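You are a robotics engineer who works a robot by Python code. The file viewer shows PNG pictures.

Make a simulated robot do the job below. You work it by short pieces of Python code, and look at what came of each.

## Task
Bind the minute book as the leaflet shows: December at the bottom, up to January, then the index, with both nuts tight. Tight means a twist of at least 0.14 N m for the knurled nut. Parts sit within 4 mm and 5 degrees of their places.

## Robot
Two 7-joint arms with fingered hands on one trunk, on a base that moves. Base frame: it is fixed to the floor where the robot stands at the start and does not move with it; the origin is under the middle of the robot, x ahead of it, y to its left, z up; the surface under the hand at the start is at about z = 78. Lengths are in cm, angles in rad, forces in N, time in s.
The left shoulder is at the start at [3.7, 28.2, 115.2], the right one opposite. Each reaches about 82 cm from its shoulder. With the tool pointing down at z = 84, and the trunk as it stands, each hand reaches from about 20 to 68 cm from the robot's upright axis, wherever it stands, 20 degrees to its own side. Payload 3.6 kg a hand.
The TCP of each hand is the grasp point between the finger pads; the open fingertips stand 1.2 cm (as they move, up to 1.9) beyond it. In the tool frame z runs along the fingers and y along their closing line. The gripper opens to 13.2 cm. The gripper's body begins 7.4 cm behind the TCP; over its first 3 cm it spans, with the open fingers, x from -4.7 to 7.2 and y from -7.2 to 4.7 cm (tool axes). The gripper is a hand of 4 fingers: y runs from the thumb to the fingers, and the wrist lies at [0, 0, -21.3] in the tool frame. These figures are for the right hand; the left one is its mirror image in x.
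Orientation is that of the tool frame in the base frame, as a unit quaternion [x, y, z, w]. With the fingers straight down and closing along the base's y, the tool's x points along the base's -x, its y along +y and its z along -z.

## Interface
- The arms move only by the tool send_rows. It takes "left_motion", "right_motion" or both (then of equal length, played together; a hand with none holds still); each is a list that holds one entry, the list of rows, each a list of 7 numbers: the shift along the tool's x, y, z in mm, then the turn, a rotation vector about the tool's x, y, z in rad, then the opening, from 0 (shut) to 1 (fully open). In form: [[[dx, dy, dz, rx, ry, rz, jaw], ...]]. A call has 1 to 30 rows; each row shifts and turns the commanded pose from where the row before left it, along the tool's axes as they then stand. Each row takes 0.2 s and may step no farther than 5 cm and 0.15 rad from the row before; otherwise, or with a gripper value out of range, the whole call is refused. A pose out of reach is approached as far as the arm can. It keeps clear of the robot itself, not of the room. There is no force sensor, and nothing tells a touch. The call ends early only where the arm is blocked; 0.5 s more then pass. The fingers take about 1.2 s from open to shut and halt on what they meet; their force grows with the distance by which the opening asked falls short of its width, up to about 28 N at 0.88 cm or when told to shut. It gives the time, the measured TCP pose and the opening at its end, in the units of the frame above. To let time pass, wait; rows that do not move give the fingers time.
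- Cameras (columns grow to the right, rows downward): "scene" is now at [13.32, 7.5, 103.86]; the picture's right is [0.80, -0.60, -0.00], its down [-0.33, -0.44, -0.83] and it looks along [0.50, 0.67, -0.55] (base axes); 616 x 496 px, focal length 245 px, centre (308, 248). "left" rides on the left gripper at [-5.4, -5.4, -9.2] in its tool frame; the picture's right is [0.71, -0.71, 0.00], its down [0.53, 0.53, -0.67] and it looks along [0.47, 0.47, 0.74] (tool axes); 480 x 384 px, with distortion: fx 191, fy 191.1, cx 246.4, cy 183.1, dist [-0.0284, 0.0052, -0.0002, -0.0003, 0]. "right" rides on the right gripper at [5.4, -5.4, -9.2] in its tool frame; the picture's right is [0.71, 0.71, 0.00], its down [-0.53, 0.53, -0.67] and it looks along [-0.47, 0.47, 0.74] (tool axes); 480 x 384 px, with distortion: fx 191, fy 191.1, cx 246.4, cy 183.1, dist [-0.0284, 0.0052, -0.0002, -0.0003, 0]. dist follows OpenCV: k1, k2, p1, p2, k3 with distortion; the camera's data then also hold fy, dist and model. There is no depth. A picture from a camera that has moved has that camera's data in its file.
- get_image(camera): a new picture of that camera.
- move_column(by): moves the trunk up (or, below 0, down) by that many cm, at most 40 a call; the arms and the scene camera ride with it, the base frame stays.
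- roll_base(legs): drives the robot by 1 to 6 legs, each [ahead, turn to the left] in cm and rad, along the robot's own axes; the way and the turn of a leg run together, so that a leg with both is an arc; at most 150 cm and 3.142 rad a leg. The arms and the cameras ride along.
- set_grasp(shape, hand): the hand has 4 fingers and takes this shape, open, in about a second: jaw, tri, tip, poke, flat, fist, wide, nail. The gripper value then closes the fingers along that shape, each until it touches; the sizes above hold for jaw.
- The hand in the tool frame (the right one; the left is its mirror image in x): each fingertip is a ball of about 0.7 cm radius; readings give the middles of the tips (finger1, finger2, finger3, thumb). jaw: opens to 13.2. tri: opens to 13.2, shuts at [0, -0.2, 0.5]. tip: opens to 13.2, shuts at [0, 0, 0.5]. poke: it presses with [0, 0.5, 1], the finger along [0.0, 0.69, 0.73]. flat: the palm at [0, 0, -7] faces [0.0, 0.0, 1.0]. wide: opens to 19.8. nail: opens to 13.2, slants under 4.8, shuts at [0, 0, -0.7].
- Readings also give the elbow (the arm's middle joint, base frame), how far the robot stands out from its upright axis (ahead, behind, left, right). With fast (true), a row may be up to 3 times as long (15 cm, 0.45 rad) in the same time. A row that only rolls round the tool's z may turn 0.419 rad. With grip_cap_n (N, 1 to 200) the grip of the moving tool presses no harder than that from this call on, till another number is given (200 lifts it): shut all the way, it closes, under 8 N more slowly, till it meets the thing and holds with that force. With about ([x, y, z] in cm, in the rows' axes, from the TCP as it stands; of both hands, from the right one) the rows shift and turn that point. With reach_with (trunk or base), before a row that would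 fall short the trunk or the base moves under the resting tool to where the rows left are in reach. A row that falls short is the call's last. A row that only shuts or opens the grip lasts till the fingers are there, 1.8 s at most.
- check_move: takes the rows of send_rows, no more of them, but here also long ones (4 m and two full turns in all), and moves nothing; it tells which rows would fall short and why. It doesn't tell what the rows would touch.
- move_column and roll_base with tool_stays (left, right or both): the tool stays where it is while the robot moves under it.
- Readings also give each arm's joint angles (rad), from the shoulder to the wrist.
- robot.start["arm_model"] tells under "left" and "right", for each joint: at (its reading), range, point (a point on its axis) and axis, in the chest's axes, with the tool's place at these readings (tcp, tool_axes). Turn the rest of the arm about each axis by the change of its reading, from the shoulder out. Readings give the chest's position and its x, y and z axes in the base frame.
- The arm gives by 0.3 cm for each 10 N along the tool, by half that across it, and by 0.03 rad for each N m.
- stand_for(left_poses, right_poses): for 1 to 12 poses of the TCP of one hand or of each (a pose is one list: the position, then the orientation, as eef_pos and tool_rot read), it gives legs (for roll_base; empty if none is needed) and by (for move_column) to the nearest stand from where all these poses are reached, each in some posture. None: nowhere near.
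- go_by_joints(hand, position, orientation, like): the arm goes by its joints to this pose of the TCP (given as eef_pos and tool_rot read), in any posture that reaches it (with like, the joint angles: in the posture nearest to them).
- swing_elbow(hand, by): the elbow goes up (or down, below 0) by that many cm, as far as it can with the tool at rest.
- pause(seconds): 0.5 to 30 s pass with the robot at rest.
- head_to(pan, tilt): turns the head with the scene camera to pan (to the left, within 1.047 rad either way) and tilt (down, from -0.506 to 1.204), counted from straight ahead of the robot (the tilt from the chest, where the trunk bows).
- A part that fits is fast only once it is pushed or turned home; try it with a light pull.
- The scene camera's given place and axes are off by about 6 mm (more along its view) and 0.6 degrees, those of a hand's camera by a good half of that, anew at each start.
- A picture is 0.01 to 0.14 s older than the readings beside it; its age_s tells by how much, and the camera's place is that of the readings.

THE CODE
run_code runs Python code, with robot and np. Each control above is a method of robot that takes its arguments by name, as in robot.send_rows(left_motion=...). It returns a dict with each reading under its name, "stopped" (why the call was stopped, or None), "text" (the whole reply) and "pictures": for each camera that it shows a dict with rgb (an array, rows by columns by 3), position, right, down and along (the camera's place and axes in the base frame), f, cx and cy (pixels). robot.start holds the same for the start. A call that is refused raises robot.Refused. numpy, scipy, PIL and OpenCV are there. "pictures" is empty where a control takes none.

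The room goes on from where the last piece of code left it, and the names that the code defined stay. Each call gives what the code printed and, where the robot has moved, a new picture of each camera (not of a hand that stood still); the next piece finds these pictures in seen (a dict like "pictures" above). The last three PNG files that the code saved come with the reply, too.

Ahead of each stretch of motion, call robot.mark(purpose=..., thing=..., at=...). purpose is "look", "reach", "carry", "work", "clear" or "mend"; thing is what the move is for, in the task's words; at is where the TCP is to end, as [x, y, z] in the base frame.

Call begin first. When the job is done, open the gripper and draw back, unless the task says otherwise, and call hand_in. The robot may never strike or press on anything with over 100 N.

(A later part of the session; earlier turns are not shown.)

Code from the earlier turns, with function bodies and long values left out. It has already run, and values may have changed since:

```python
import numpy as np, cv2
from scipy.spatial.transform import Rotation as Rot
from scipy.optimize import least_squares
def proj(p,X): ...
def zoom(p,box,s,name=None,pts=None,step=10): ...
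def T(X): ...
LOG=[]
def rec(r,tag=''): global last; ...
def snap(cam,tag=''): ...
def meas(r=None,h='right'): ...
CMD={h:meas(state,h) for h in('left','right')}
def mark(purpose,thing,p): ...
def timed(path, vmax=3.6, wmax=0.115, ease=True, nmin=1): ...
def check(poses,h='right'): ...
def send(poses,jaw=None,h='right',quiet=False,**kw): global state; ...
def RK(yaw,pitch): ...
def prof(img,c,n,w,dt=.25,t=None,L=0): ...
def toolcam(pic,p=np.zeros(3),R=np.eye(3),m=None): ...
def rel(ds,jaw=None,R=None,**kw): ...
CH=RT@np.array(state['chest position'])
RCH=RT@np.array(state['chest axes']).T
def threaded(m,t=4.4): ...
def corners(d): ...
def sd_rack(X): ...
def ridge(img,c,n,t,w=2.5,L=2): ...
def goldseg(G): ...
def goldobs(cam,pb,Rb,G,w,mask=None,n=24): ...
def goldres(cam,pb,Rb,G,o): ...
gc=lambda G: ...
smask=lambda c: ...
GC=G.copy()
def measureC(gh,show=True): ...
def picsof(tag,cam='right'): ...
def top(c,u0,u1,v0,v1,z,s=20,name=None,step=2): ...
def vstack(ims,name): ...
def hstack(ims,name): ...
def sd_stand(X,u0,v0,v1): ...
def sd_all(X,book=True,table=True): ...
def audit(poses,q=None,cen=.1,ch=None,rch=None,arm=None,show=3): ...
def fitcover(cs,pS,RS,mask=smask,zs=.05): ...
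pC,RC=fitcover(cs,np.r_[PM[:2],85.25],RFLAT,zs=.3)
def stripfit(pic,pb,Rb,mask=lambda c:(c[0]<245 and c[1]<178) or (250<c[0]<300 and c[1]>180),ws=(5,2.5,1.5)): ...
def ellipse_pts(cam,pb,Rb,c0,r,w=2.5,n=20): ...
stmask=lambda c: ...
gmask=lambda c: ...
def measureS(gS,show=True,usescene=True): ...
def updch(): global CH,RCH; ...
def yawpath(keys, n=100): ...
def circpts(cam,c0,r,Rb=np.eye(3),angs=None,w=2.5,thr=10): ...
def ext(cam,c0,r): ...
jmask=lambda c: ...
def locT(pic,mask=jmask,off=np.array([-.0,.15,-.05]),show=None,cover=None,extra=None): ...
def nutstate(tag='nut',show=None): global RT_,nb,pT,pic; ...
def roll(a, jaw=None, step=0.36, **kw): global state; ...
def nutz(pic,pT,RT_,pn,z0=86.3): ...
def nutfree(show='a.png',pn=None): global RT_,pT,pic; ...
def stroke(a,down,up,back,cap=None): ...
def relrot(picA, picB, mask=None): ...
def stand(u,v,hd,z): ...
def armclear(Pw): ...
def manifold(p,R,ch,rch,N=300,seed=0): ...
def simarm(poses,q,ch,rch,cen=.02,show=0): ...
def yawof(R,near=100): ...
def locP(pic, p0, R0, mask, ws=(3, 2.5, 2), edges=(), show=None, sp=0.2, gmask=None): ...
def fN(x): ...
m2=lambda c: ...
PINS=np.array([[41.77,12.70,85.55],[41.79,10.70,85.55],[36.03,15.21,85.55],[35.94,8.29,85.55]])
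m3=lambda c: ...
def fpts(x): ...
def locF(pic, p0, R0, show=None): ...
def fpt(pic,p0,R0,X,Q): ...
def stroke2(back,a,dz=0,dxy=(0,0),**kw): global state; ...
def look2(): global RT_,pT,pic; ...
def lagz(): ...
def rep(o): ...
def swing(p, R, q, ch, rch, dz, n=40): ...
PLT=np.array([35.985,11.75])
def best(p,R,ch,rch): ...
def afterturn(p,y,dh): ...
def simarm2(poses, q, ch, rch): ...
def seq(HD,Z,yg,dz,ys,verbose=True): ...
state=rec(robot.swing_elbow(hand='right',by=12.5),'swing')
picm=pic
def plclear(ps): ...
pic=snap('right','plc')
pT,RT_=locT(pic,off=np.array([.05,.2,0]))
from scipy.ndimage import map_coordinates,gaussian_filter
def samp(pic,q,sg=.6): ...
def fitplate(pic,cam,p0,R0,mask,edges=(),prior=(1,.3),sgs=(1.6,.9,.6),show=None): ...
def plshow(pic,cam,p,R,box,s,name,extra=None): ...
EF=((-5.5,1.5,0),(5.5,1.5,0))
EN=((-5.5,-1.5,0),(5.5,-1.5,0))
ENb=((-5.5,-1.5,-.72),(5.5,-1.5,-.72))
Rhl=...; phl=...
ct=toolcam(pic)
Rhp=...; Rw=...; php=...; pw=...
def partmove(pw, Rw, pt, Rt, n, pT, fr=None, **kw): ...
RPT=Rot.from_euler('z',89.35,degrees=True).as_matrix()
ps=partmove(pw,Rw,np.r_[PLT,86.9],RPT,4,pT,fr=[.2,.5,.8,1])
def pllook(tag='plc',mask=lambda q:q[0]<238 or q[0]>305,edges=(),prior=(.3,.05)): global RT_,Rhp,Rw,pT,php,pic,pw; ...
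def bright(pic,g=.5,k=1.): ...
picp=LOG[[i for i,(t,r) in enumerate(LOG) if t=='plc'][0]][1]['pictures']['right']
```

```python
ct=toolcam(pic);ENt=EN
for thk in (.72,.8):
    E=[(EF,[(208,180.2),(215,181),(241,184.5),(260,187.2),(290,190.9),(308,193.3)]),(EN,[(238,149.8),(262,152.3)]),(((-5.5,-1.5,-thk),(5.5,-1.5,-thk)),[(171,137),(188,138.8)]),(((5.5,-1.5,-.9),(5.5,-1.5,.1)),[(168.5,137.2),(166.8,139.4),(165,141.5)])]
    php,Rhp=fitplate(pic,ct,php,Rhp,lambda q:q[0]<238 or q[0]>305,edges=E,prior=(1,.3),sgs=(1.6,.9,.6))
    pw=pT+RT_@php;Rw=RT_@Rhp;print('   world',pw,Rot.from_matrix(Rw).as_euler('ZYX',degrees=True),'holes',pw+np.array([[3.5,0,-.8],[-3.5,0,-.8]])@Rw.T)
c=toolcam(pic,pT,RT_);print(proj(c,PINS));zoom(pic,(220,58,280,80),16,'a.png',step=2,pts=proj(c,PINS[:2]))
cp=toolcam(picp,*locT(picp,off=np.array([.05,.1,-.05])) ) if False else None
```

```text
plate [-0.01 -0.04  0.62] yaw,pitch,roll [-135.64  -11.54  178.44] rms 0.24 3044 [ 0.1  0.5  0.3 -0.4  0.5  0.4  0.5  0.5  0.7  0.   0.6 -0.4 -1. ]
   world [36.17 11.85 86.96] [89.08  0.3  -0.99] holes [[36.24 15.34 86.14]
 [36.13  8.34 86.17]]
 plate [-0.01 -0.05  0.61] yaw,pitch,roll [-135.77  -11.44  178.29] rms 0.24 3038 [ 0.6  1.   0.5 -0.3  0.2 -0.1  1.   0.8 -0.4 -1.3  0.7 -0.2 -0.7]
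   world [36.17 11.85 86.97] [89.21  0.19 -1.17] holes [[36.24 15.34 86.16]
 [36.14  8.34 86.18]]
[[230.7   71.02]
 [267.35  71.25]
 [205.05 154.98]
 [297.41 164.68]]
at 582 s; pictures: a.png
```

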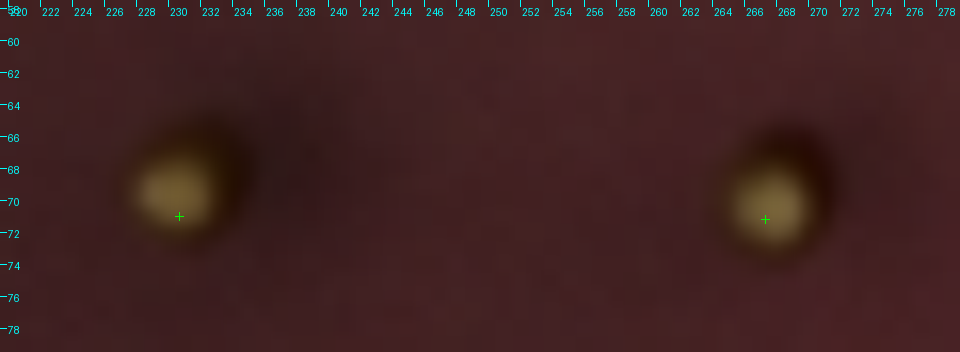

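```python
import io,contextlib
def pinblob(pic,q,rad):
    x0,y0=np.round(q).astype(int);n=int(rad*2.2)+3
    if x0-n<0 or y0-n<0 or x0+n>=480 or y0+n>=384:return None
    im=pic['rgb'][y0-n:y0+n+1,x0-n:x0+n+1].astype(float)+4;ch=(im[...,1]-im[...,2]*.9)/(im[...,0]+im[...,1]);Y,X=np.mgrid[-n:n+1,-n:n+1];ring=np.hypot(X,Y)>n-2
    w=gaussian_filter(ch-np.median(ch[ring]),.6)
    if w[ring].std()>.015 or w.max()<.07:return None
    w=np.clip(w/w.max(),0,.6);w[w<.3]=0;w[ring]=0;return np.array([x0+(w*X).sum()/w.sum(),y0+(w*Y).sum()/w.sum()])
OB=[[] for _ in range(4)];sr=None
for i in range(380,len(LOG)):
    tag,r=LOG[i]
    if 'right_eef_pos' in r:sr=r
    if 'right' not in r.get('pictures',{}) or sr is None:continue
    p_=r['pictures']['right'];p0_,R0_=meas(sr)
    if not(30<p0_[0]<47 and p0_[2]<93):continue
    try:
        with contextlib.redirect_stdout(io.StringIO()):pa,Ra=locP(p_,p0_+[.03,.1 if i>487 else 0,-.03],R0_,jmask,sp=.15)
    except Exception as e:continue
    c=toolcam(p_,pa,Ra);og=goldobs(c,pC,RC,GC,2,jmask,n=60)
    if len(og)==0:continue
    cnt=np.bincount(og[:,0].astype(int),minlength=4)
    if (cnt>=8).sum()<3:continue
    for k in range(4):
        q=proj(c,PINS[k])
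        if jmask(q):continue
        b=pinblob(p_,q,.2*191/((PINS[k]-c['position'])@c['along']))
        if b is not None:OB[k].append((c,b,i))
PIN2=[]
for k in range(4):
    o=least_squares(lambda x:np.r_[np.concatenate([proj(c,x)-b for c,b,i in OB[k]])/.4,(x[2]-85.52)/.05],PINS[k],loss='soft_l1');PIN2.append(o.x);print(k,len(OB[k]),o.x.round(3),np.abs(o.fun).mean().round(2),[i for c,b,i in OB[k]])
PIN2=np.array(PIN2);print(np.linalg.norm(PIN2[2]-PIN2[3]),np.linalg.norm(PIN2[0]-PIN2[1]))
```

```text
0 7 [41.78 12.7  85.47] 0.33 [408, 422, 424, 447, 453, 459, 465]
1 18 [41.76 10.68 85.47] 0.41 [408, 420, 422, 424, 434, 441, 447, 453, 459, 465, 471, 510, 512, 514, 516, 518, 520, 522]
2 12 [35.99 15.23 85.46] 0.25 [408, 426, 428, 510, 512, 514, 516, 518, 520, 522, 526, 528]
Traceback (most recent call last):
  File "code236", line 30, in <module>
    o=least_squares(lambda x:np.r_[np.concatenate([proj(c,x)-b for c,b,i in OB[k]])/.4,(x[2]-85.52)/.05],PINS[k],loss='soft_l1');PIN2.append(o.x);print(k,len(OB[k]),o.x.round(3),np.abs(o.fun).mean().round(2),[i for c,b,i in OB[k]])
  File "code236", line 30, in <lambda>
    o=least_squares(lambda x:np.r_[np.concatenate([proj(c,x)-b for c,b,i in OB[k]])/.4,(x[2]-85.52)/.05],PINS[k],loss='soft_l1');PIN2.append(o.x);print(k,len(OB[k]),o.x.round(3),np.abs(o.fun).mean().round(2),[i for c,b,i in OB[k]])
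                                   ~~~~~~~~~~~~~~^^^^^^^^^^^^^^^^^^^^^^^^^^^^^^^^^^
ValueError: need at least one array to concatenate
at 582 s; pictures: none, as the robot has not moved
```

```python
PIN2=np.array([[41.78,12.70,85.47],[41.76,10.69,85.47],[35.99,15.23,85.46],[35.925,8.23,85.46]]);PLT=np.array([35.96,11.73])
def locQ(pic,p0,R0,mask,pins=(0,1),sp=.3,show=None):
    pT,RT_=p0.copy(),R0.copy()
    for w in (3,2.5,2):
        c=toolcam(pic,pT,RT_);oG=goldobs(c,pC,RC,GC,w,mask,n=90);PB=[(PIN2[k],pinblob(pic,proj(c,PIN2[k]),.2*191/((PIN2[k]-c['position'])@c['along']))) for k in pins];PB=[a for a in PB if a[1] is not None]
        def f(x,parts=False):
            p1=pT+x[:3];R1=Rot.from_rotvec(x[3:]).as_matrix()@RT_;c=toolcam(pic,p1,R1)
            a=[goldres(c,pC,RC,GC,oG)/.4,np.concatenate([(proj(c,X)-b)/.25 for X,b in PB]) if PB else np.zeros(0),(p1-p0)/sp,Rot.from_matrix(R1@R0.T).as_rotvec()/.005]
            return a if parts else np.concatenate(a)
        o=least_squares(f,np.zeros(6),loss='soft_l1');a=f(o.x,True);pT=pT+o.x[:3];RT_=Rot.from_rotvec(o.x[3:]).as_matrix()@RT_
    print(' tool',pT,'vs prior',pT-p0,'drot',np.degrees(Rot.from_matrix(RT_@R0.T).as_rotvec()),np.bincount(oG[:,0].astype(int),minlength=4),np.median(np.abs(a[0])).round(2),a[1].round(1))
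    if show:zoom(pic,show[1],show[2],show[0],step=20,pts=np.vstack([oG[:,2:4]]+[b for X,b in PB]))
    return pT,RT_
def mpl(c):
    x,y=c
    if (181<x<209 and 181<y<215) or (243<x<259 and 186<y<215) or (293<x<308 and 192<y<215):return False
    return (112<x<378 and y>138) or y>270
pT,RT_=locQ(pic,meas()[0]+[.05,.15,-.05],meas()[1],mpl,show=('a.png',(60,0,480,230),3))
pw=pT+RT_@php;Rw=RT_@Rhp;print('   world',pw,Rot.from_matrix(Rw).as_euler('ZYX',degrees=True),'holes',pw+np.array([[3.5,0,-.8],[-3.5,0,-.8]])@Rw.T)
```

```text
tool [36.07 11.7  87.56] vs prior [-0.13  0.19  0.03] drot [-0.03 -0.23  0.15] [58 60 31  0] 0.07 [-0.9 -0.2  0.2 -0.2]
   world [36.09 11.86 86.97] [89.22  0.25 -1.12] holes [[36.16 15.35 86.16]
 [36.06  8.35 86.19]]
at 582 s; pictures: a.png
```

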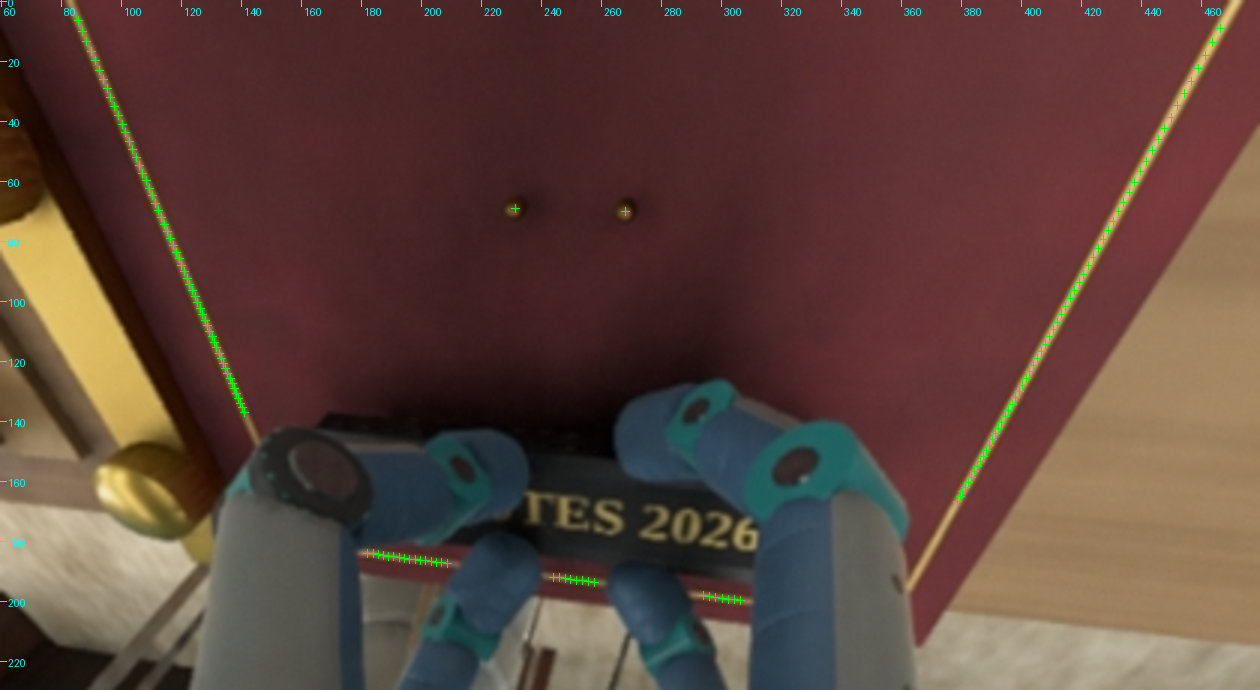

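```python
RPT=Rot.from_euler('z',89.46,degrees=True).as_matrix()
ps=partmove(pw,Rw,np.r_[PLT,86.5],RPT,2,pT,fr=[.6,1]);send(ps);print(state['right_fingertips'])
def edgesauto(pic,ct,p,R):
    img=pic['rgb'].astype(float)**.5*16;out=[]
    for (A,Bq),xr in ((EF,[(207,212),(242,259),(292,308)]),(EN,[(239,261)]),(((-5.5,-1.5,-.76),(5.5,-1.5,-.76)),[(172,198)])):
        X=np.array(A)+np.linspace(0,1,50)[:,None]*(np.array(Bq)-np.array(A));Q=proj(ct,p+X@R.T);pts=[]
        for i in range(49):
            if any(a<=Q[i,0]<=b for a,b in xr):
                t=Q[i+1]-Q[i];t/=np.linalg.norm(t);nn=np.array([-t[1],t[0]]);s,g=prof(img,Q[i],nn,3.5,t=t,L=1);dd=np.linalg.norm(g[4:]-g[:-4],axis=1);sm=s[2:-2];ok=np.abs(sm)<=2;j=np.where(ok)[0][dd[ok].argmax()]
                k=(np.abs(sm-sm[j])<1.3)&(dd>.5*dd[j]);pts.append(Q[i]+nn*(sm[k]*(dd[k]-.5*dd[j])).sum()/(dd[k]-.5*dd[j]).sum())
        out.append(((A,Bq),pts[::2]))
    return out
def pllook(tag='plc',endpts=None,mask=lambda q:q[0]<238 or q[0]>305,new=True):
    global pic,pT,RT_,php,Rhp,pw,Rw
    if new:pic=snap('right',tag)
    pT,RT_=locQ(pic,meas()[0]+[0,.3,-.03],meas()[1],mpl);ct=toolcam(pic)
    php,Rhp=fitplate(pic,ct,php,Rhp,mask,prior=(.1,.02),sgs=(1.6,))
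    E=edgesauto(pic,ct,php,Rhp)+([(((5.5,-1.5,-.9),(5.5,-1.5,.1)),endpts)] if endpts else [])
    php,Rhp=fitplate(pic,ct,php,Rhp,mask,edges=E,prior=(.3,.05),sgs=(.9,.6))
    pw=pT+RT_@php;Rw=RT_@Rhp;print('   world',pw,Rot.from_matrix(Rw).as_euler('ZYX',degrees=True),'holes',pw+np.array([[3.5,0,-.78],[-3.5,0,-.78]])@Rw.T)
    pb=dict(pic);pb['rgb']=bright(pic,.55,1.4);plshow(pb,ct,php,Rhp,(145,115,345,210),6.5,'a.png')
pllook()
```

```text
t=584.6 n=2 at [35.91 11.2  87.05] dp [-0.12 -0.04 -0.25] drot(mrad) [ 4.51 -4.25 -0.07] w 3.75 q [0.201, 1.166, -2.002, 2.272, -0.454, -1.056, -0.833] chest 137.85
[[2.59, 0.07, 0.44], [-0.08, 2.68, 0.46], [-1.38, 0.02, 0.13], [-0.05, -1.81, 0.16]]
 tool [35.89 11.46 87.09] vs prior [-0.02 -0.04  0.07] drot [-0.25 -0.22  0.18] [56 59 31  0] 0.1 [-0.6 -0.2 -0.3 -0.4]
 plate [-0.02 -0.05  0.62] yaw,pitch,roll [-135.26  -10.74  178.29] rms 0.24 3034 []
 plate [-0.   -0.06  0.6 ] yaw,pitch,roll [-135.73  -11.93  178.87] rms 0.25 3034 [-0.6  0.  -1.2 -0.9 -0.5 -0.7  3.1  0.2 -0.2 -0.1  5.9 -2.4 -2.2 -1.4]
   world [35.92 11.62 86.51] [89.19  0.45  0.52] holes [[35.96 15.12 85.7 ]
 [35.86  8.12 85.76]]
at 585 s; pictures: scene, right, a.png
```

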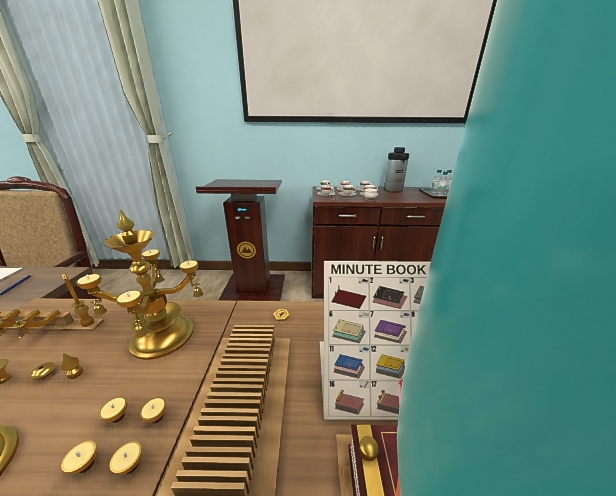

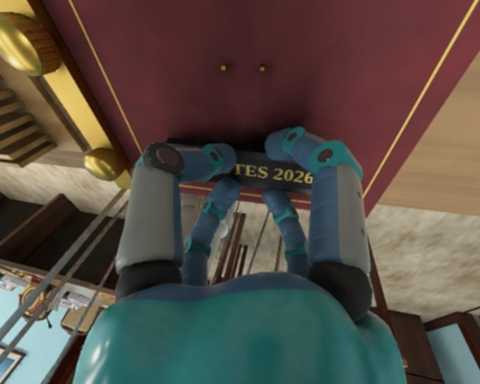

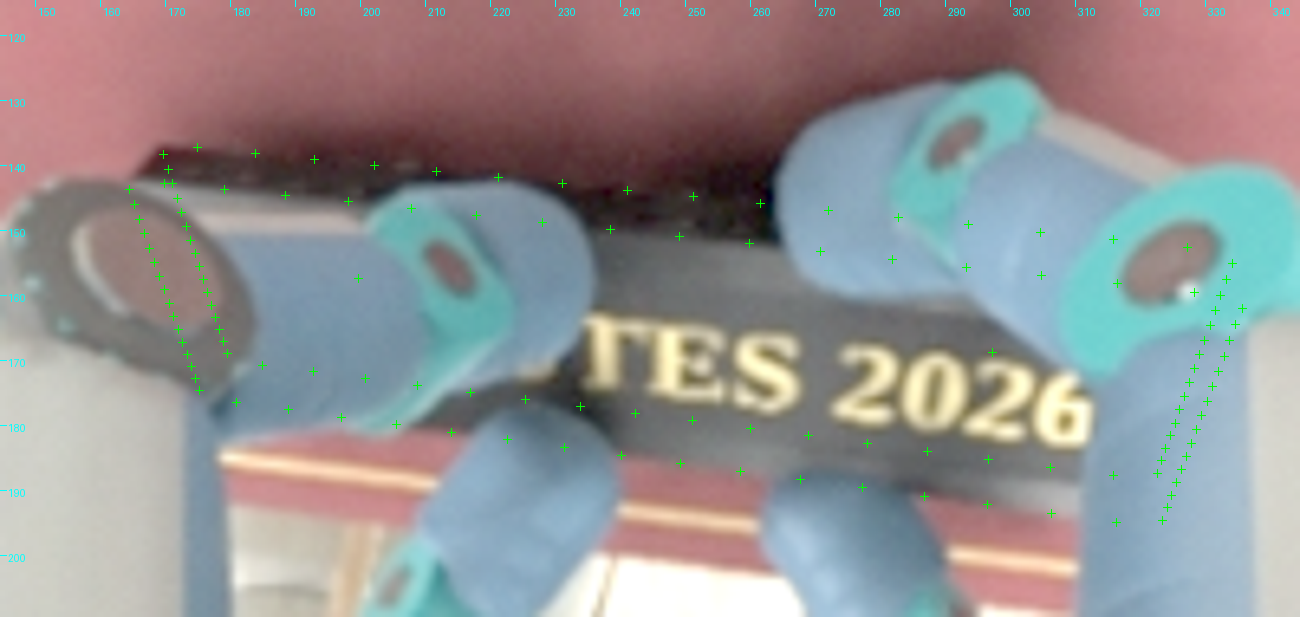

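```python
rel([[.05,.13,-.05],[.05,.13,-.3],[.05,.13,-.5]]);print(state['right_fingertips']);pllook()
```

```text
t=587.7 n=3 at [36.06 11.34 86.65] dp [-0.01 -0.03 -0.15] drot(mrad) [ 4.51 -4.25 -0.07] w 3.75 q [0.202, 1.157, -1.997, 2.255, -0.449, -1.047, -0.831] chest 137.87
[[2.59, 0.07, 0.44], [-0.08, 2.68, 0.46], [-1.38, 0.02, 0.13], [-0.05, -1.81, 0.16]]
 tool [36.02 11.61 86.62] vs prior [-0.05 -0.03  0.  ] drot [-0.25 -0.31  0.23] [54 60 27  0] 0.06 [-0.2 -1.  -0.6  0.4]
 plate [-0.04 -0.04  0.6 ] yaw,pitch,roll [-135.71  -10.96  179.02] rms 0.28 3032 []
 plate [-0.05 -0.02  0.64] yaw,pitch,roll [-137.33  -13.59  179.14] rms 0.28 3035 [-0.4 -1.2 -0.9 -0.2 -0.6 -0.7  4.4  0.4  0.5 -0.4 -0.2 -0.5 -0.6 -0.6]
   world [35.98 11.79 86.01] [90.84  2.06  0.38] holes [[35.92 15.25 85.1 ]
 [36.02  8.26 85.36]]
at 588 s; pictures: scene, right, a.png
```

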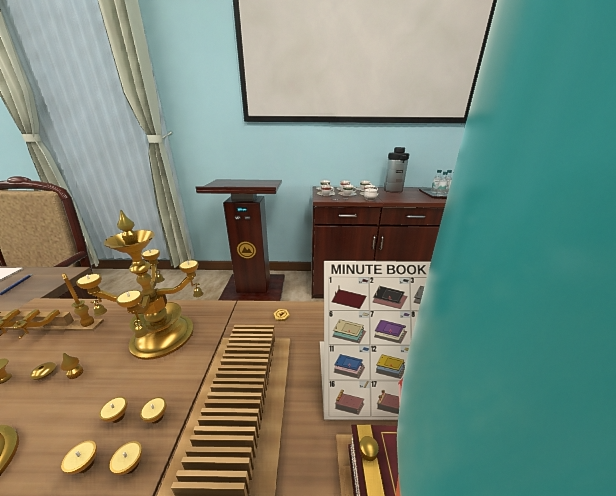

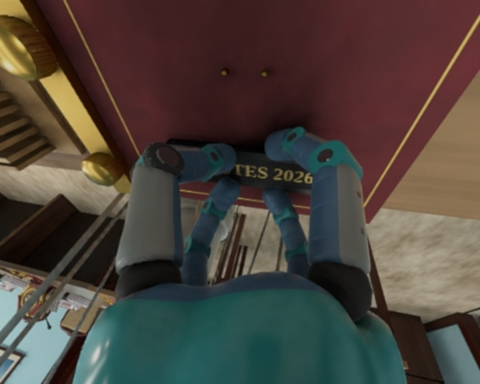

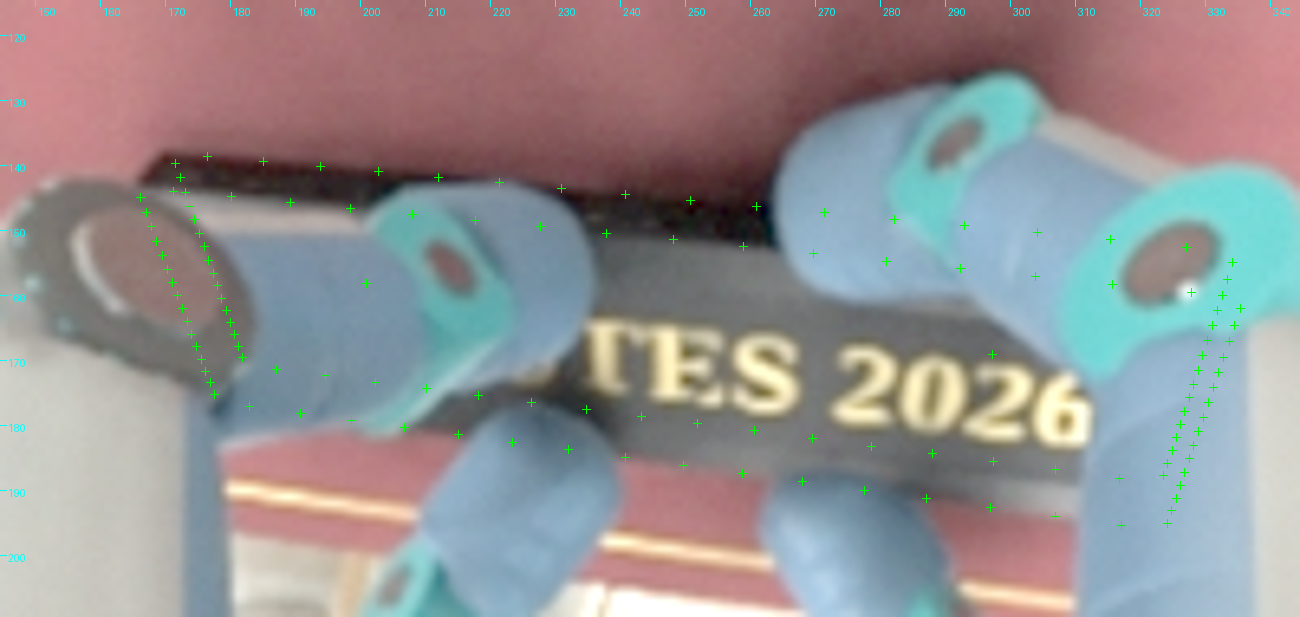

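```python
def endauto(pic,y0=138.5,y1=141.5):
    img=pic['rgb'].astype(float)**.5*16;pts=[]
    for y in np.linspace(y0,y1,3):
        x=168.9-(y-138.5)*.85;t=np.array([-.65,.76]);nn=np.array([-.76,-.65]);s,g=prof(img,np.array([x,y]),nn,4,t=t,L=0) if False else prof(img,np.array([x,y]),nn,4,t=t,L=1)
        dd=g[4:,0]-g[:-4,0];sm=s[2:-2];j=dd.argmax();k=(np.abs(sm-sm[j])<1.3)&(dd>.5*dd[j]);pts.append(np.array([x,y])+nn*(sm[k]*(dd[k]-.5*dd[j])).sum()/(dd[k]-.5*dd[j]).sum())
    return pts
e=endauto(pic,139,141);print(e);pllook(endpts=e,new=False);pic_seat=pic
```

```text
[array([168.51, 139.03]), array([167.61, 139.98]), array([166.71, 140.95])]
 tool [36.02 11.61 86.62] vs prior [-0.05 -0.03  0.  ] drot [-0.25 -0.31  0.23] [54 60 27  0] 0.06 [-0.2 -1.  -0.6  0.4]
 plate [-0.06 -0.01  0.64] yaw,pitch,roll [-136.87  -12.39  179.29] rms 0.29 3032 []
 plate [-0.04 -0.04  0.6 ] yaw,pitch,roll [-136.78  -12.81  178.68] rms 0.27 3026 [-0.9 -1.5 -1.3 -0.9 -0.6 -0.6  6.2  0.6  0.8 -0.3 -0.5 -0.8 -1.  -1.  -1.2  0.5  0.4  0.3]
   world [36.   11.78 86.05] [90.28  1.3   0.03] holes [[35.99 15.27 85.19]
 [36.02  8.27 85.35]]
at 588 s; pictures: a.png
```

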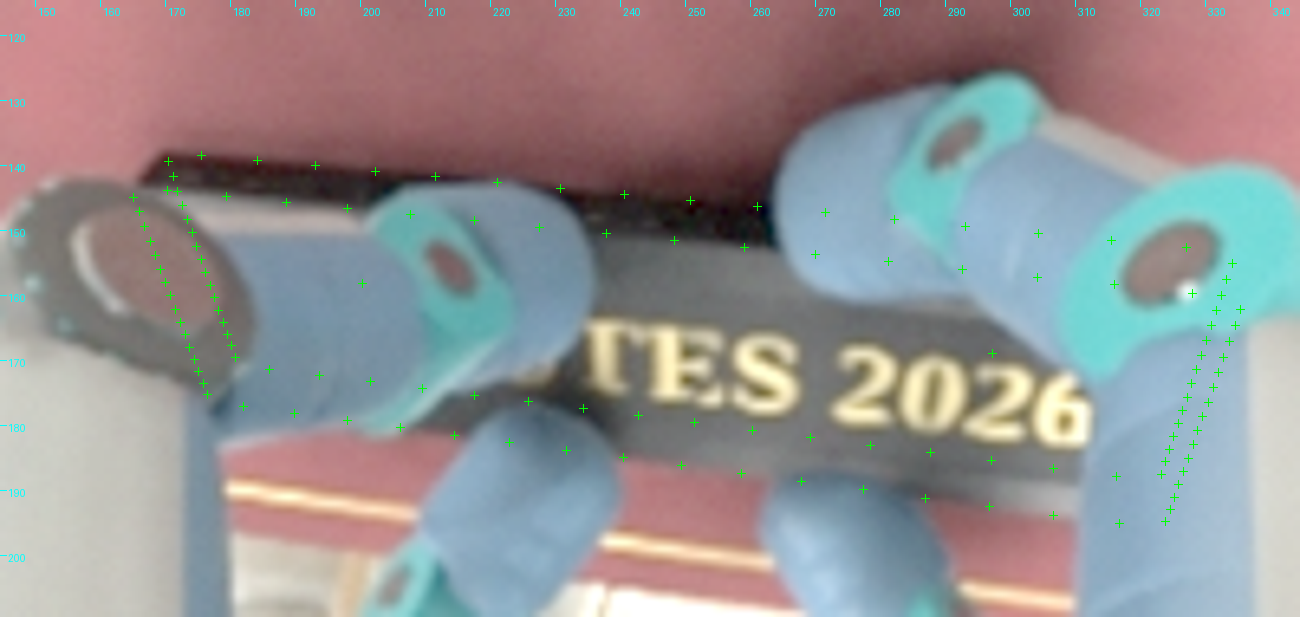

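```python
mark('work','press the title plate home',meas()[0])
rel([[0,0,-.35],[0,0,-.75]]);print(state['right_fingertips']);pic=snap('right','plp');e=endauto(pic,139,141);print(e);pllook(endpts=None,new=False)
```

```text
t=588.8 n=2 at [35.83 11.38 86.6 ] dp [-0.25  0.01  0.55] drot(mrad) [ 2.84 -3.16  0.06] w 3.62 q [0.201, 1.154, -1.995, 2.246, -0.447, -1.042, -0.829] chest 137.75
[[2.44, 0.02, 0.35], [0.07, 2.68, 0.59], [-1.22, 0.05, 0.2], [-0.05, -1.81, 0.16]]
[array([168.74, 139.23]), array([167.56, 139.95]), array([166.57, 140.82])]
 tool [36.03 11.56 86.5 ] vs prior [ 0.2  -0.12 -0.07] drot [-0.46 -0.24  0.48] [54 59 30  0] 0.05 [-0.6 -0.4 -0.5  0.3]
 plate [-0.12 -0.03  0.54] yaw,pitch,roll [-135.87  -12.08  178.29] rms 0.38 3027 []
 plate [-0.14 -0.01  0.57] yaw,pitch,roll [-137.72  -14.41  177.13] rms 0.36 3028 [-0.2  0.4 -1.  -2.  -1.6  3.5  4.9  1.5  0.9  0.4 -0.5 -0.7 -1.  -1.1]
   world [35.92 11.77 85.96] [91.49  3.19 -1.57] holes [[35.85 15.22 84.99]
 [36.04  8.24 85.38]]
at 589 s; pictures: scene, a.png
```

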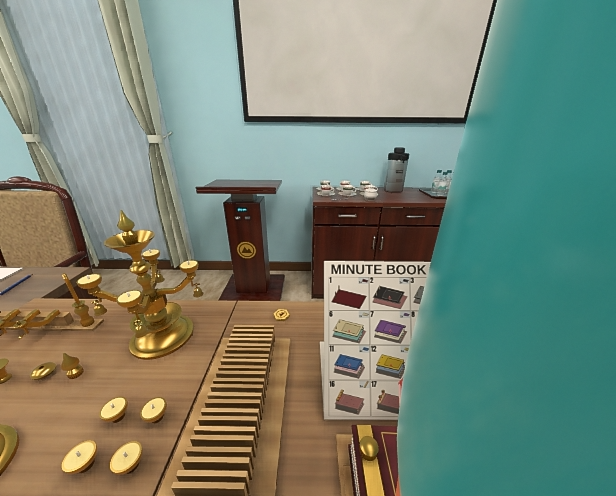

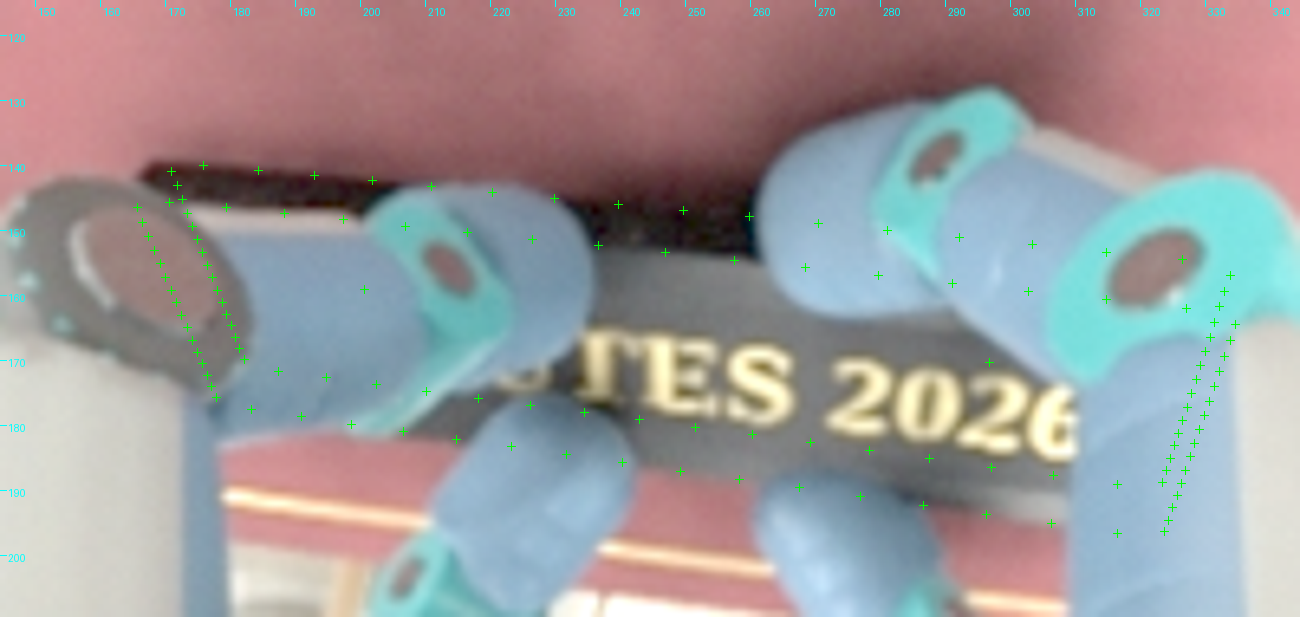

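```python
pic_press=pic;sp_=state
rel([[0,0,.6],[0,0,1.15]]);print(state['right_fingertips']);pic=snap('right','plq')
def plworld(pic,p0,R0,mask=lambda q:q[0]<238 or q[0]>303,m=None):
    pT,RT_=locQ(pic,p0,R0,m or mpl);c=toolcam(pic,pT,RT_);p,R=np.r_[PLT,86.07],RPT
    p,R=fitplate(pic,c,p,R,mask,prior=(.05,.004),sgs=(2.5,1.6,.9,.6));return pT,RT_,p,R
for pc2,st in((pic_seat,LOG[[i for i,(t,r) in enumerate(LOG) if t=='plp'][0]-3][1]),(pic_press,sp_),(pic,state)):
    pq,Rq=meas(st);a=plworld(pc2,pq+[0,.3,-.03],Rq)
zoom(bright(pic,.55,1.4),(145,115,345,210),6.5,'a.png')
```

```text
t=589.7 n=2 at [36.14 11.37 86.75] dp [ 0.06 -0.   -0.45] drot(mrad) [ 4.43 -4.06 -2.01] w 3.23 q [0.202, 1.162, -1.995, 2.262, -0.447, -1.047, -0.833] chest 137.74
[[2.17, 0.03, 0.48], [-0.05, 2.32, 0.45], [-0.98, 0.01, 0.04], [-0.06, -1.59, 0.19]]
 tool [36.02 11.61 86.62] vs prior [-0.05 -0.03  0.  ] drot [-0.25 -0.31  0.23] [54 60 27  0] 0.06 [-0.2 -1.  -0.6  0.4]
 plate [36.01 11.78 86.07] yaw,pitch,roll [89.51 -0.06  0.02] rms 0.26 2960 []
 tool [36.03 11.56 86.5 ] vs prior [ 0.2  -0.12 -0.07] drot [-0.46 -0.24  0.48] [54 59 30  0] 0.05 [-0.6 -0.4 -0.5  0.3]
 plate [35.98 11.76 86.06] yaw,pitch,roll [89.44  0.01 -0.03] rms 0.31 2938 []
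 tool [36.06 11.57 86.56] vs prior [-0.08 -0.09 -0.16] drot [ 1.01 -0.22  0.26] [54 59 28  0] 0.05 [-0.1 -1.2 -0.2  0.6]
 plate [35.98 11.76 86.06] yaw,pitch,roll [89.37  0.02 -0.09] rms 0.4 2961 []
at 590 s; pictures: scene, right, a.png
```

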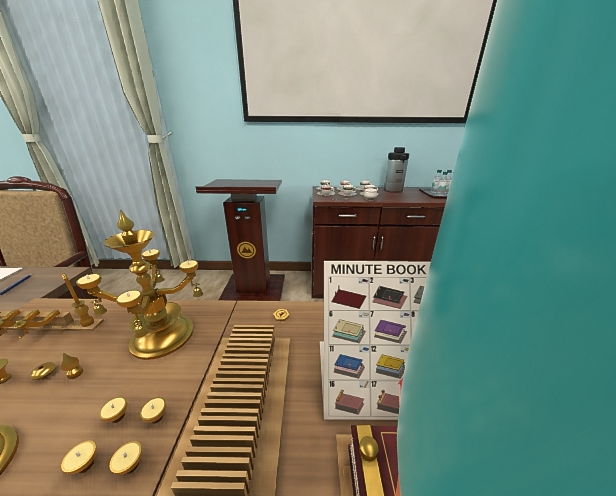

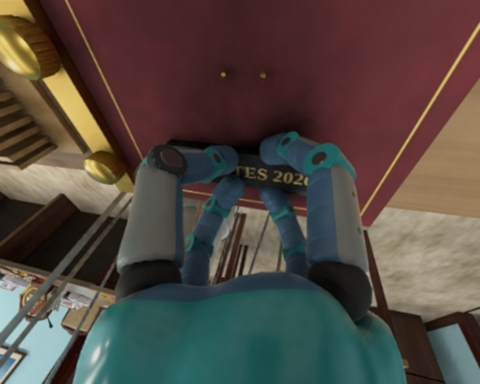

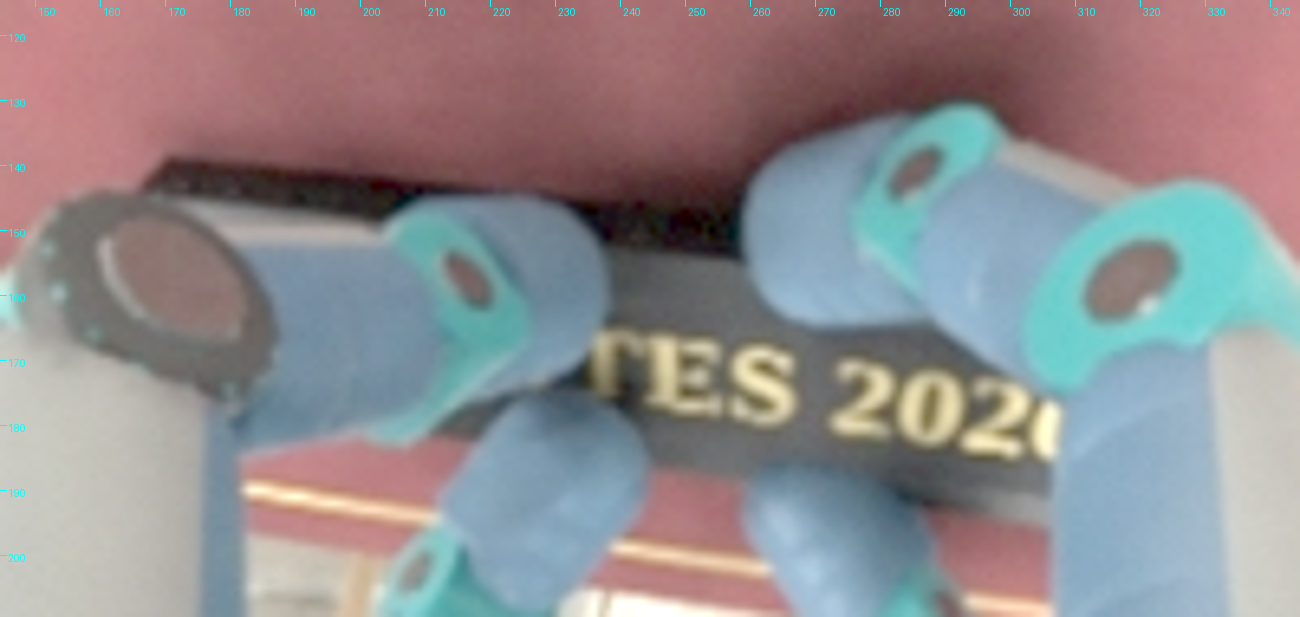

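```python
updch();pc_,Rc_=CMD['right'];q0=state['right_joint angles'];print(pc_,CH)
SE0=np.array([80.35,40.0]);SLT=np.array([41.77,11.695])
def blend(ps,R0,R1flat,n):
    # fade a start tilt out over the first n poses
    dR=Rot.from_matrix(R0@R1flat.T).as_rotvec();return [(p,Rot.from_rotvec(dR*max(0,1-(i+1)/n)).as_matrix()@R) for i,(p,R) in enumerate(ps)]
def trip(ys,zc,hd=60.6,verbose=False):
    # out to a waypoint at the present stand, change the stand, pick, (change back), place
    keys=[(pc_,179.5),(pc_+[0,0,2.5],179.5),((45,19,93),179.5-(179.5-ys)*.3),((57,36,97),179.5-(179.5-ys)*.7),((68,41,98),ys)]
    ps=blend(timed(yawpath(keys)),Rc_,RK(179.5,0),4);o=simarm2(ps,q0,CH,RCH);print(ys,zc,'out',len(ps),*rep(o))
    ch=CH+[0,0,zc-CH[2]];pw_=ps[-1][0]+[0,0,zc-CH[2]]
    ps2=timed(yawpath([(pw_,ys),(np.r_[SE0-[2,0],87],ys),(np.r_[SE0,83],ys),(np.r_[SE0,79.5],ys)]));o2=simarm2(ps2,o[-1][0],ch,RCH);print('    pick',pw_,*rep(o2))
    ps3=timed(yawpath([(np.r_[SE0,79.5],ys),(np.r_[SE0,83],ys),(np.r_[SE0-[2,0],87],ys),(pw_,ys)]));o3=simarm2(ps3,o2[-1][0],ch,RCH)
    ps4=timed(yawpath([(ps[-1][0],ys),((57,36,97),ys-15),((47,21,93),ys-45),(np.r_[SLT,89],ys-57.1),(np.r_[SLT,86.5],ys-57.1)]));o4=simarm2(ps4,o3[-1][0],CH,RCH);print('    back',*rep(o4))
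for ys in (86.6,116.6,146.6):
    for zc in (129,126):trip(ys,zc)
```

```text
[36.08 11.37 87.2 ] [  9.48  25.64 137.74]
86.6 129 out 18 err 0.00 arm 12.3 hand 1.1 marg 0.04 [ 0.95  1.26 -1.45  1.61  1.46 -1.02 -0.66] [ 67.  17. 135.]
    pick [68.   41.   89.26] err 0.00 arm 2.0 hand 0.9 marg 0.57 [ 0.83  0.87 -1.36  0.61  1.74 -0.97 -1.42] [ 63.  23. 117.]
    back err 0.00 arm 12.3 hand 1.3 marg 0.09 [ 0.05  1.28 -1.56  2.26  0.07 -0.98  1.3 ] [ 61.   0. 126.]
86.6 126 out 18 err 0.00 arm 12.3 hand 1.1 marg 0.04 [ 0.95  1.26 -1.45  1.61  1.46 -1.02 -0.66] [ 67.  17. 135.]
    pick [68.   41.   86.26] err 0.00 arm 2.3 hand 0.4 marg 0.76 [ 0.86  0.99 -1.38  0.79  1.72 -0.99 -1.32] [ 64.  21. 116.]
    back err 0.00 arm 12.3 hand 1.3 marg 0.09 [ 0.05  1.28 -1.56  2.26  0.07 -0.98  1.3 ] [ 61.  -0. 126.]
116.6 129 out 16 err 0.00 arm 12.2 hand 0.7 marg 0.04 [ 1.03  1.26 -1.57  1.61  1.5  -0.96 -1.18] [ 67.  17. 136.]
    pick [68.   41.   89.26] err 0.00 arm 2.2 hand 3.0 marg 0.57 [ 0.85  0.88 -1.45  0.61  1.82 -0.95 -1.95] [ 63.  24. 117.]
    back err 0.00 arm 12.3 hand 0.8 marg 0.09 [ 0.13  1.28 -1.66  2.26  0.05 -0.98  0.84] [ 61.   1. 126.]
116.6 126 out 16 err 0.00 arm 12.2 hand 0.7 marg 0.04 [ 1.03  1.26 -1.57  1.61  1.5  -0.96 -1.18] [ 67.  17. 136.]
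    pick [68.   41.   86.26] err 0.00 arm 2.6 hand 0.4 marg 0.76 [ 0.89  0.99 -1.47  0.8   1.79 -0.96 -1.85] [ 64.  22. 117.]
    back err 0.00 arm 12.3 hand 0.8 marg 0.09 [ 0.13  1.28 -1.66  2.26  0.05 -0.98  0.84] [ 61.   1. 126.]
146.6 129 out 16 err 0.00 arm 12.2 hand 1.3 marg 0.04 [ 1.1   1.26 -1.68  1.61  1.54 -0.91 -1.7 ] [ 67.  18. 137.]
    pick [68.   41.   89.26] err 0.00 arm 2.5 hand 3.0 marg 0.52 [ 0.88  0.88 -1.53  0.61  1.89 -0.93 -2.49] [ 63.  24. 117.]
    back err 0.00 arm 12.3 hand 0.9 marg 0.09 [ 0.2   1.27 -1.74  2.26  0.03 -0.98  0.37] [ 62.   2. 126.]
146.6 126 out 16 err 0.00 arm 12.2 hand 1.3 marg 0.04 [ 1.1   1.26 -1.68  1.61  1.54 -0.91 -1.7 ] [ 67.  18. 137.]
    pick [68.   41.   86.26] err 0.00 arm 2.8 hand 0.4 marg 0.62 [ 0.93  0.99 -1.56  0.8   1.86 -0.93 -2.39] [ 64.  22. 117.]
    back err 0.00 arm 12.3 hand 0.9 marg 0.09 [ 0.2   1.27 -1.74  2.26  0.03 -0.98  0.37] [ 62.   2. 126.]
at 590 s; pictures: none, as the robot has not moved
```

```python
ys=116.6
keys=[(pc_,179.5),(pc_+[0,0,2.5],179.5),((45,23,94),165),((55,38.5,98.5),140),((68,42.5,100),120),(np.r_[SE0,99.5],ys)]
ps=blend(timed(yawpath(keys)),Rc_,RK(179.5,0),5);ps=[(pc_,Rc_)]+ps;o=simarm2(ps,q0,CH,RCH);print(len(ps),rep(o),check(ps))
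ch=CH+[0,0,-11];o2=simarm([(np.r_[SE0,z],RK(ys,0)) for z in np.linspace(88.5,79.4,5)],o[-1][0],ch,RCH);print(rep(o2))
print([round(a[3],1) for a in o[::2]],[round(a[5],2) for a in o[::2]])
```

```text
21 ('err 0.00 arm 13.1 hand 3.9 marg 0.02', array([ 0.99,  1.2 , -1.46,  1.09,  1.74, -1.06, -1.71]), array([ 66.,  19., 134.])) every row is in reach
('err 0.00 arm 2.4 hand 3.8 marg 0.72', array([ 0.87,  0.96, -1.45,  0.75,  1.78, -0.96, -1.87]), array([ 64.,  22., 117.]))
[np.float64(12.0), np.float64(12.7), np.float64(13.6), np.float64(12.7), np.float64(11.3), np.float64(9.9), np.float64(8.5), np.float64(7.5), np.float64(6.8), np.float64(6.1), np.float64(5.3), np.float64(4.0), np.float64(4.4), np.float64(4.2), np.float64(4.8), np.float64(6.0), np.float64(7.6), np.float64(8.2), np.float64(8.5), np.float64(9.1), np.float64(9.9)] [np.float64(0.24), np.float64(0.18), np.float64(0.09), np.float64(0.03), np.float64(0.02), np.float64(0.04), np.float64(0.07), np.float64(0.11), np.float64(0.16), np.float64(0.23), np.float64(0.31), np.float64(0.4), np.float64(0.5), np.float64(0.61), np.float64(0.73), np.float64(0.85), np.float64(0.98), np.float64(0.98), np.float64(0.96), np.float64(0.95), np.float64(0.95)]
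at 590 s; pictures: scene
```

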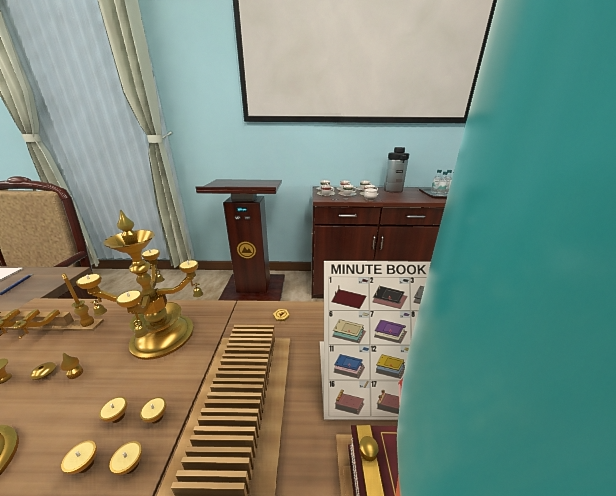

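```python
keys=[(pc_,179.5),(pc_+[0,0,2.5],179.5),((45,23,92.7),165),((55,38.5,98),140),((68,42.5,100),120),(np.r_[SE0,99.5],ys)]
ps=blend(timed(yawpath(keys)),Rc_,RK(179.5,0),5);print(check(ps))
mark('clear','title plate',ps[1][0])
send([(pc_,Rc_)]+ps[:2],jaw=[5.6/13.2,6.0/13.2,6.2/13.2]);pic=snap('right','plr');pr_=meas()
mark('reach','seal',np.r_[SE0,79.5])
send(ps[2:],jaw=6.2/13.2);pics=snap('right','seh');sc=snap('scene','seh')
zoom(bright(pic,.6,1.3),(145,95,345,210),6,'a.png')
c=toolcam(pics,*meas());top(c,75,86,34,46,79.05,s=50,name='b.png',step=1)
```

```text
every row is in reach
t=591.3 n=3 at [36.49 11.94 90.51] dp [-0.03  0.02 -0.02] drot(mrad) [-3.42  1.2   1.15] w 6.2 q [0.276, 1.215, -2.007, 2.421, -0.281, -1.143, -0.932] chest 137.75
t=595.4 n=18 at [80.3  40.06 99.28] dp [-0.05  0.06 -0.22] drot(mrad) [ 4.47 -0.03  3.22] w 6.23 q [1.012, 1.213, -1.494, 1.11, 1.761, -1.045, -1.712] chest 137.53
at 595 s; pictures: scene, right, a.png, b.png
```

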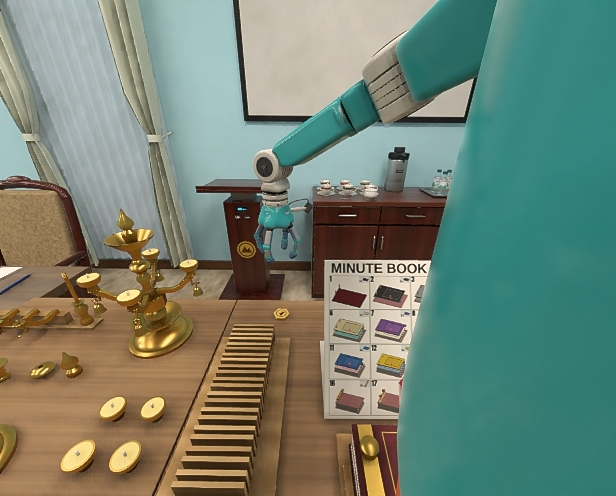

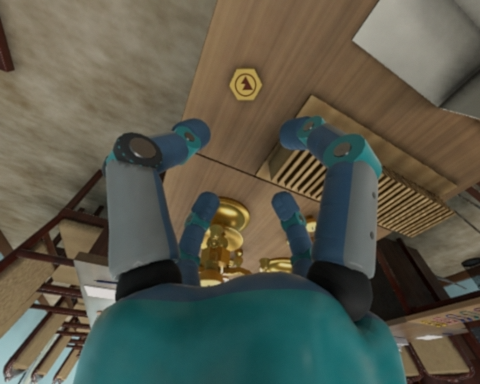

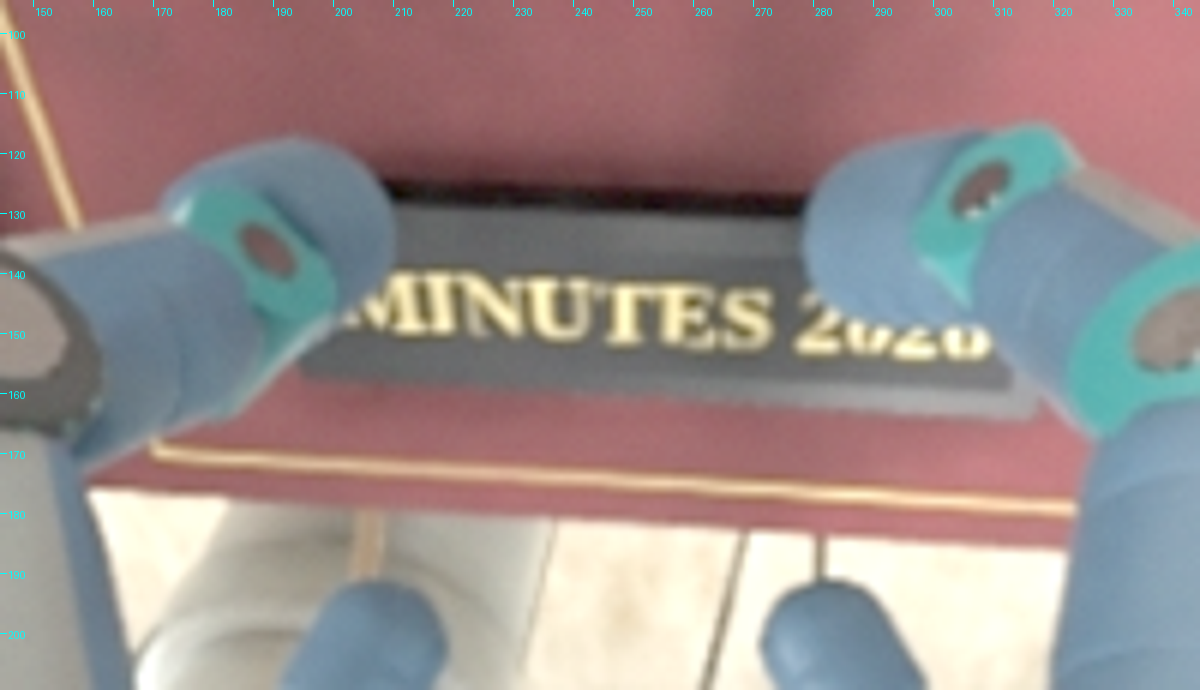

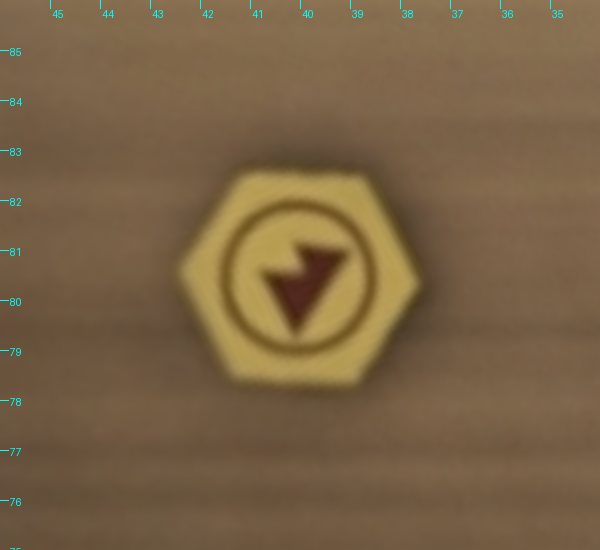

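```python
pa=meas()[0];state=rec(robot.move_column(by=-10.5),'col');updch();pb2=meas()[0];CMD['right']=(CMD['right'][0]+[0,0,-10.5],CMD['right'][1])
print(state['stopped'],pb2,pb2-CMD['right'][0],state['right_joint angles'],CH,T(state['right_elbow']))
o2=simarm([(np.r_[SE0,z],RK(ys,0)) for z in np.linspace(88.5,79.4,5)],state['right_joint angles'],CH,RCH);print(rep(o2))
picS=snap('right','sem');pS_,RS_=meas();zoom(picS,(210,85,282,150),13,'a.png',step=5)
```

```text
None [80.22 40.04 88.96] [-0.13  0.04 -0.04] [0.689, 1.105, -0.826, 1.094, 1.356, -1.309, -1.716] [  9.41  25.71 127.5 ] [ 65.52  16.43 118.11]
('err 0.00 arm 0.1 hand 3.8 marg 0.66', array([ 0.69,  0.87, -0.87,  0.7 ,  1.32, -1.14, -1.91]), array([ 62.,  21., 113.]))
at 597 s; pictures: scene, right, left, a.png
```

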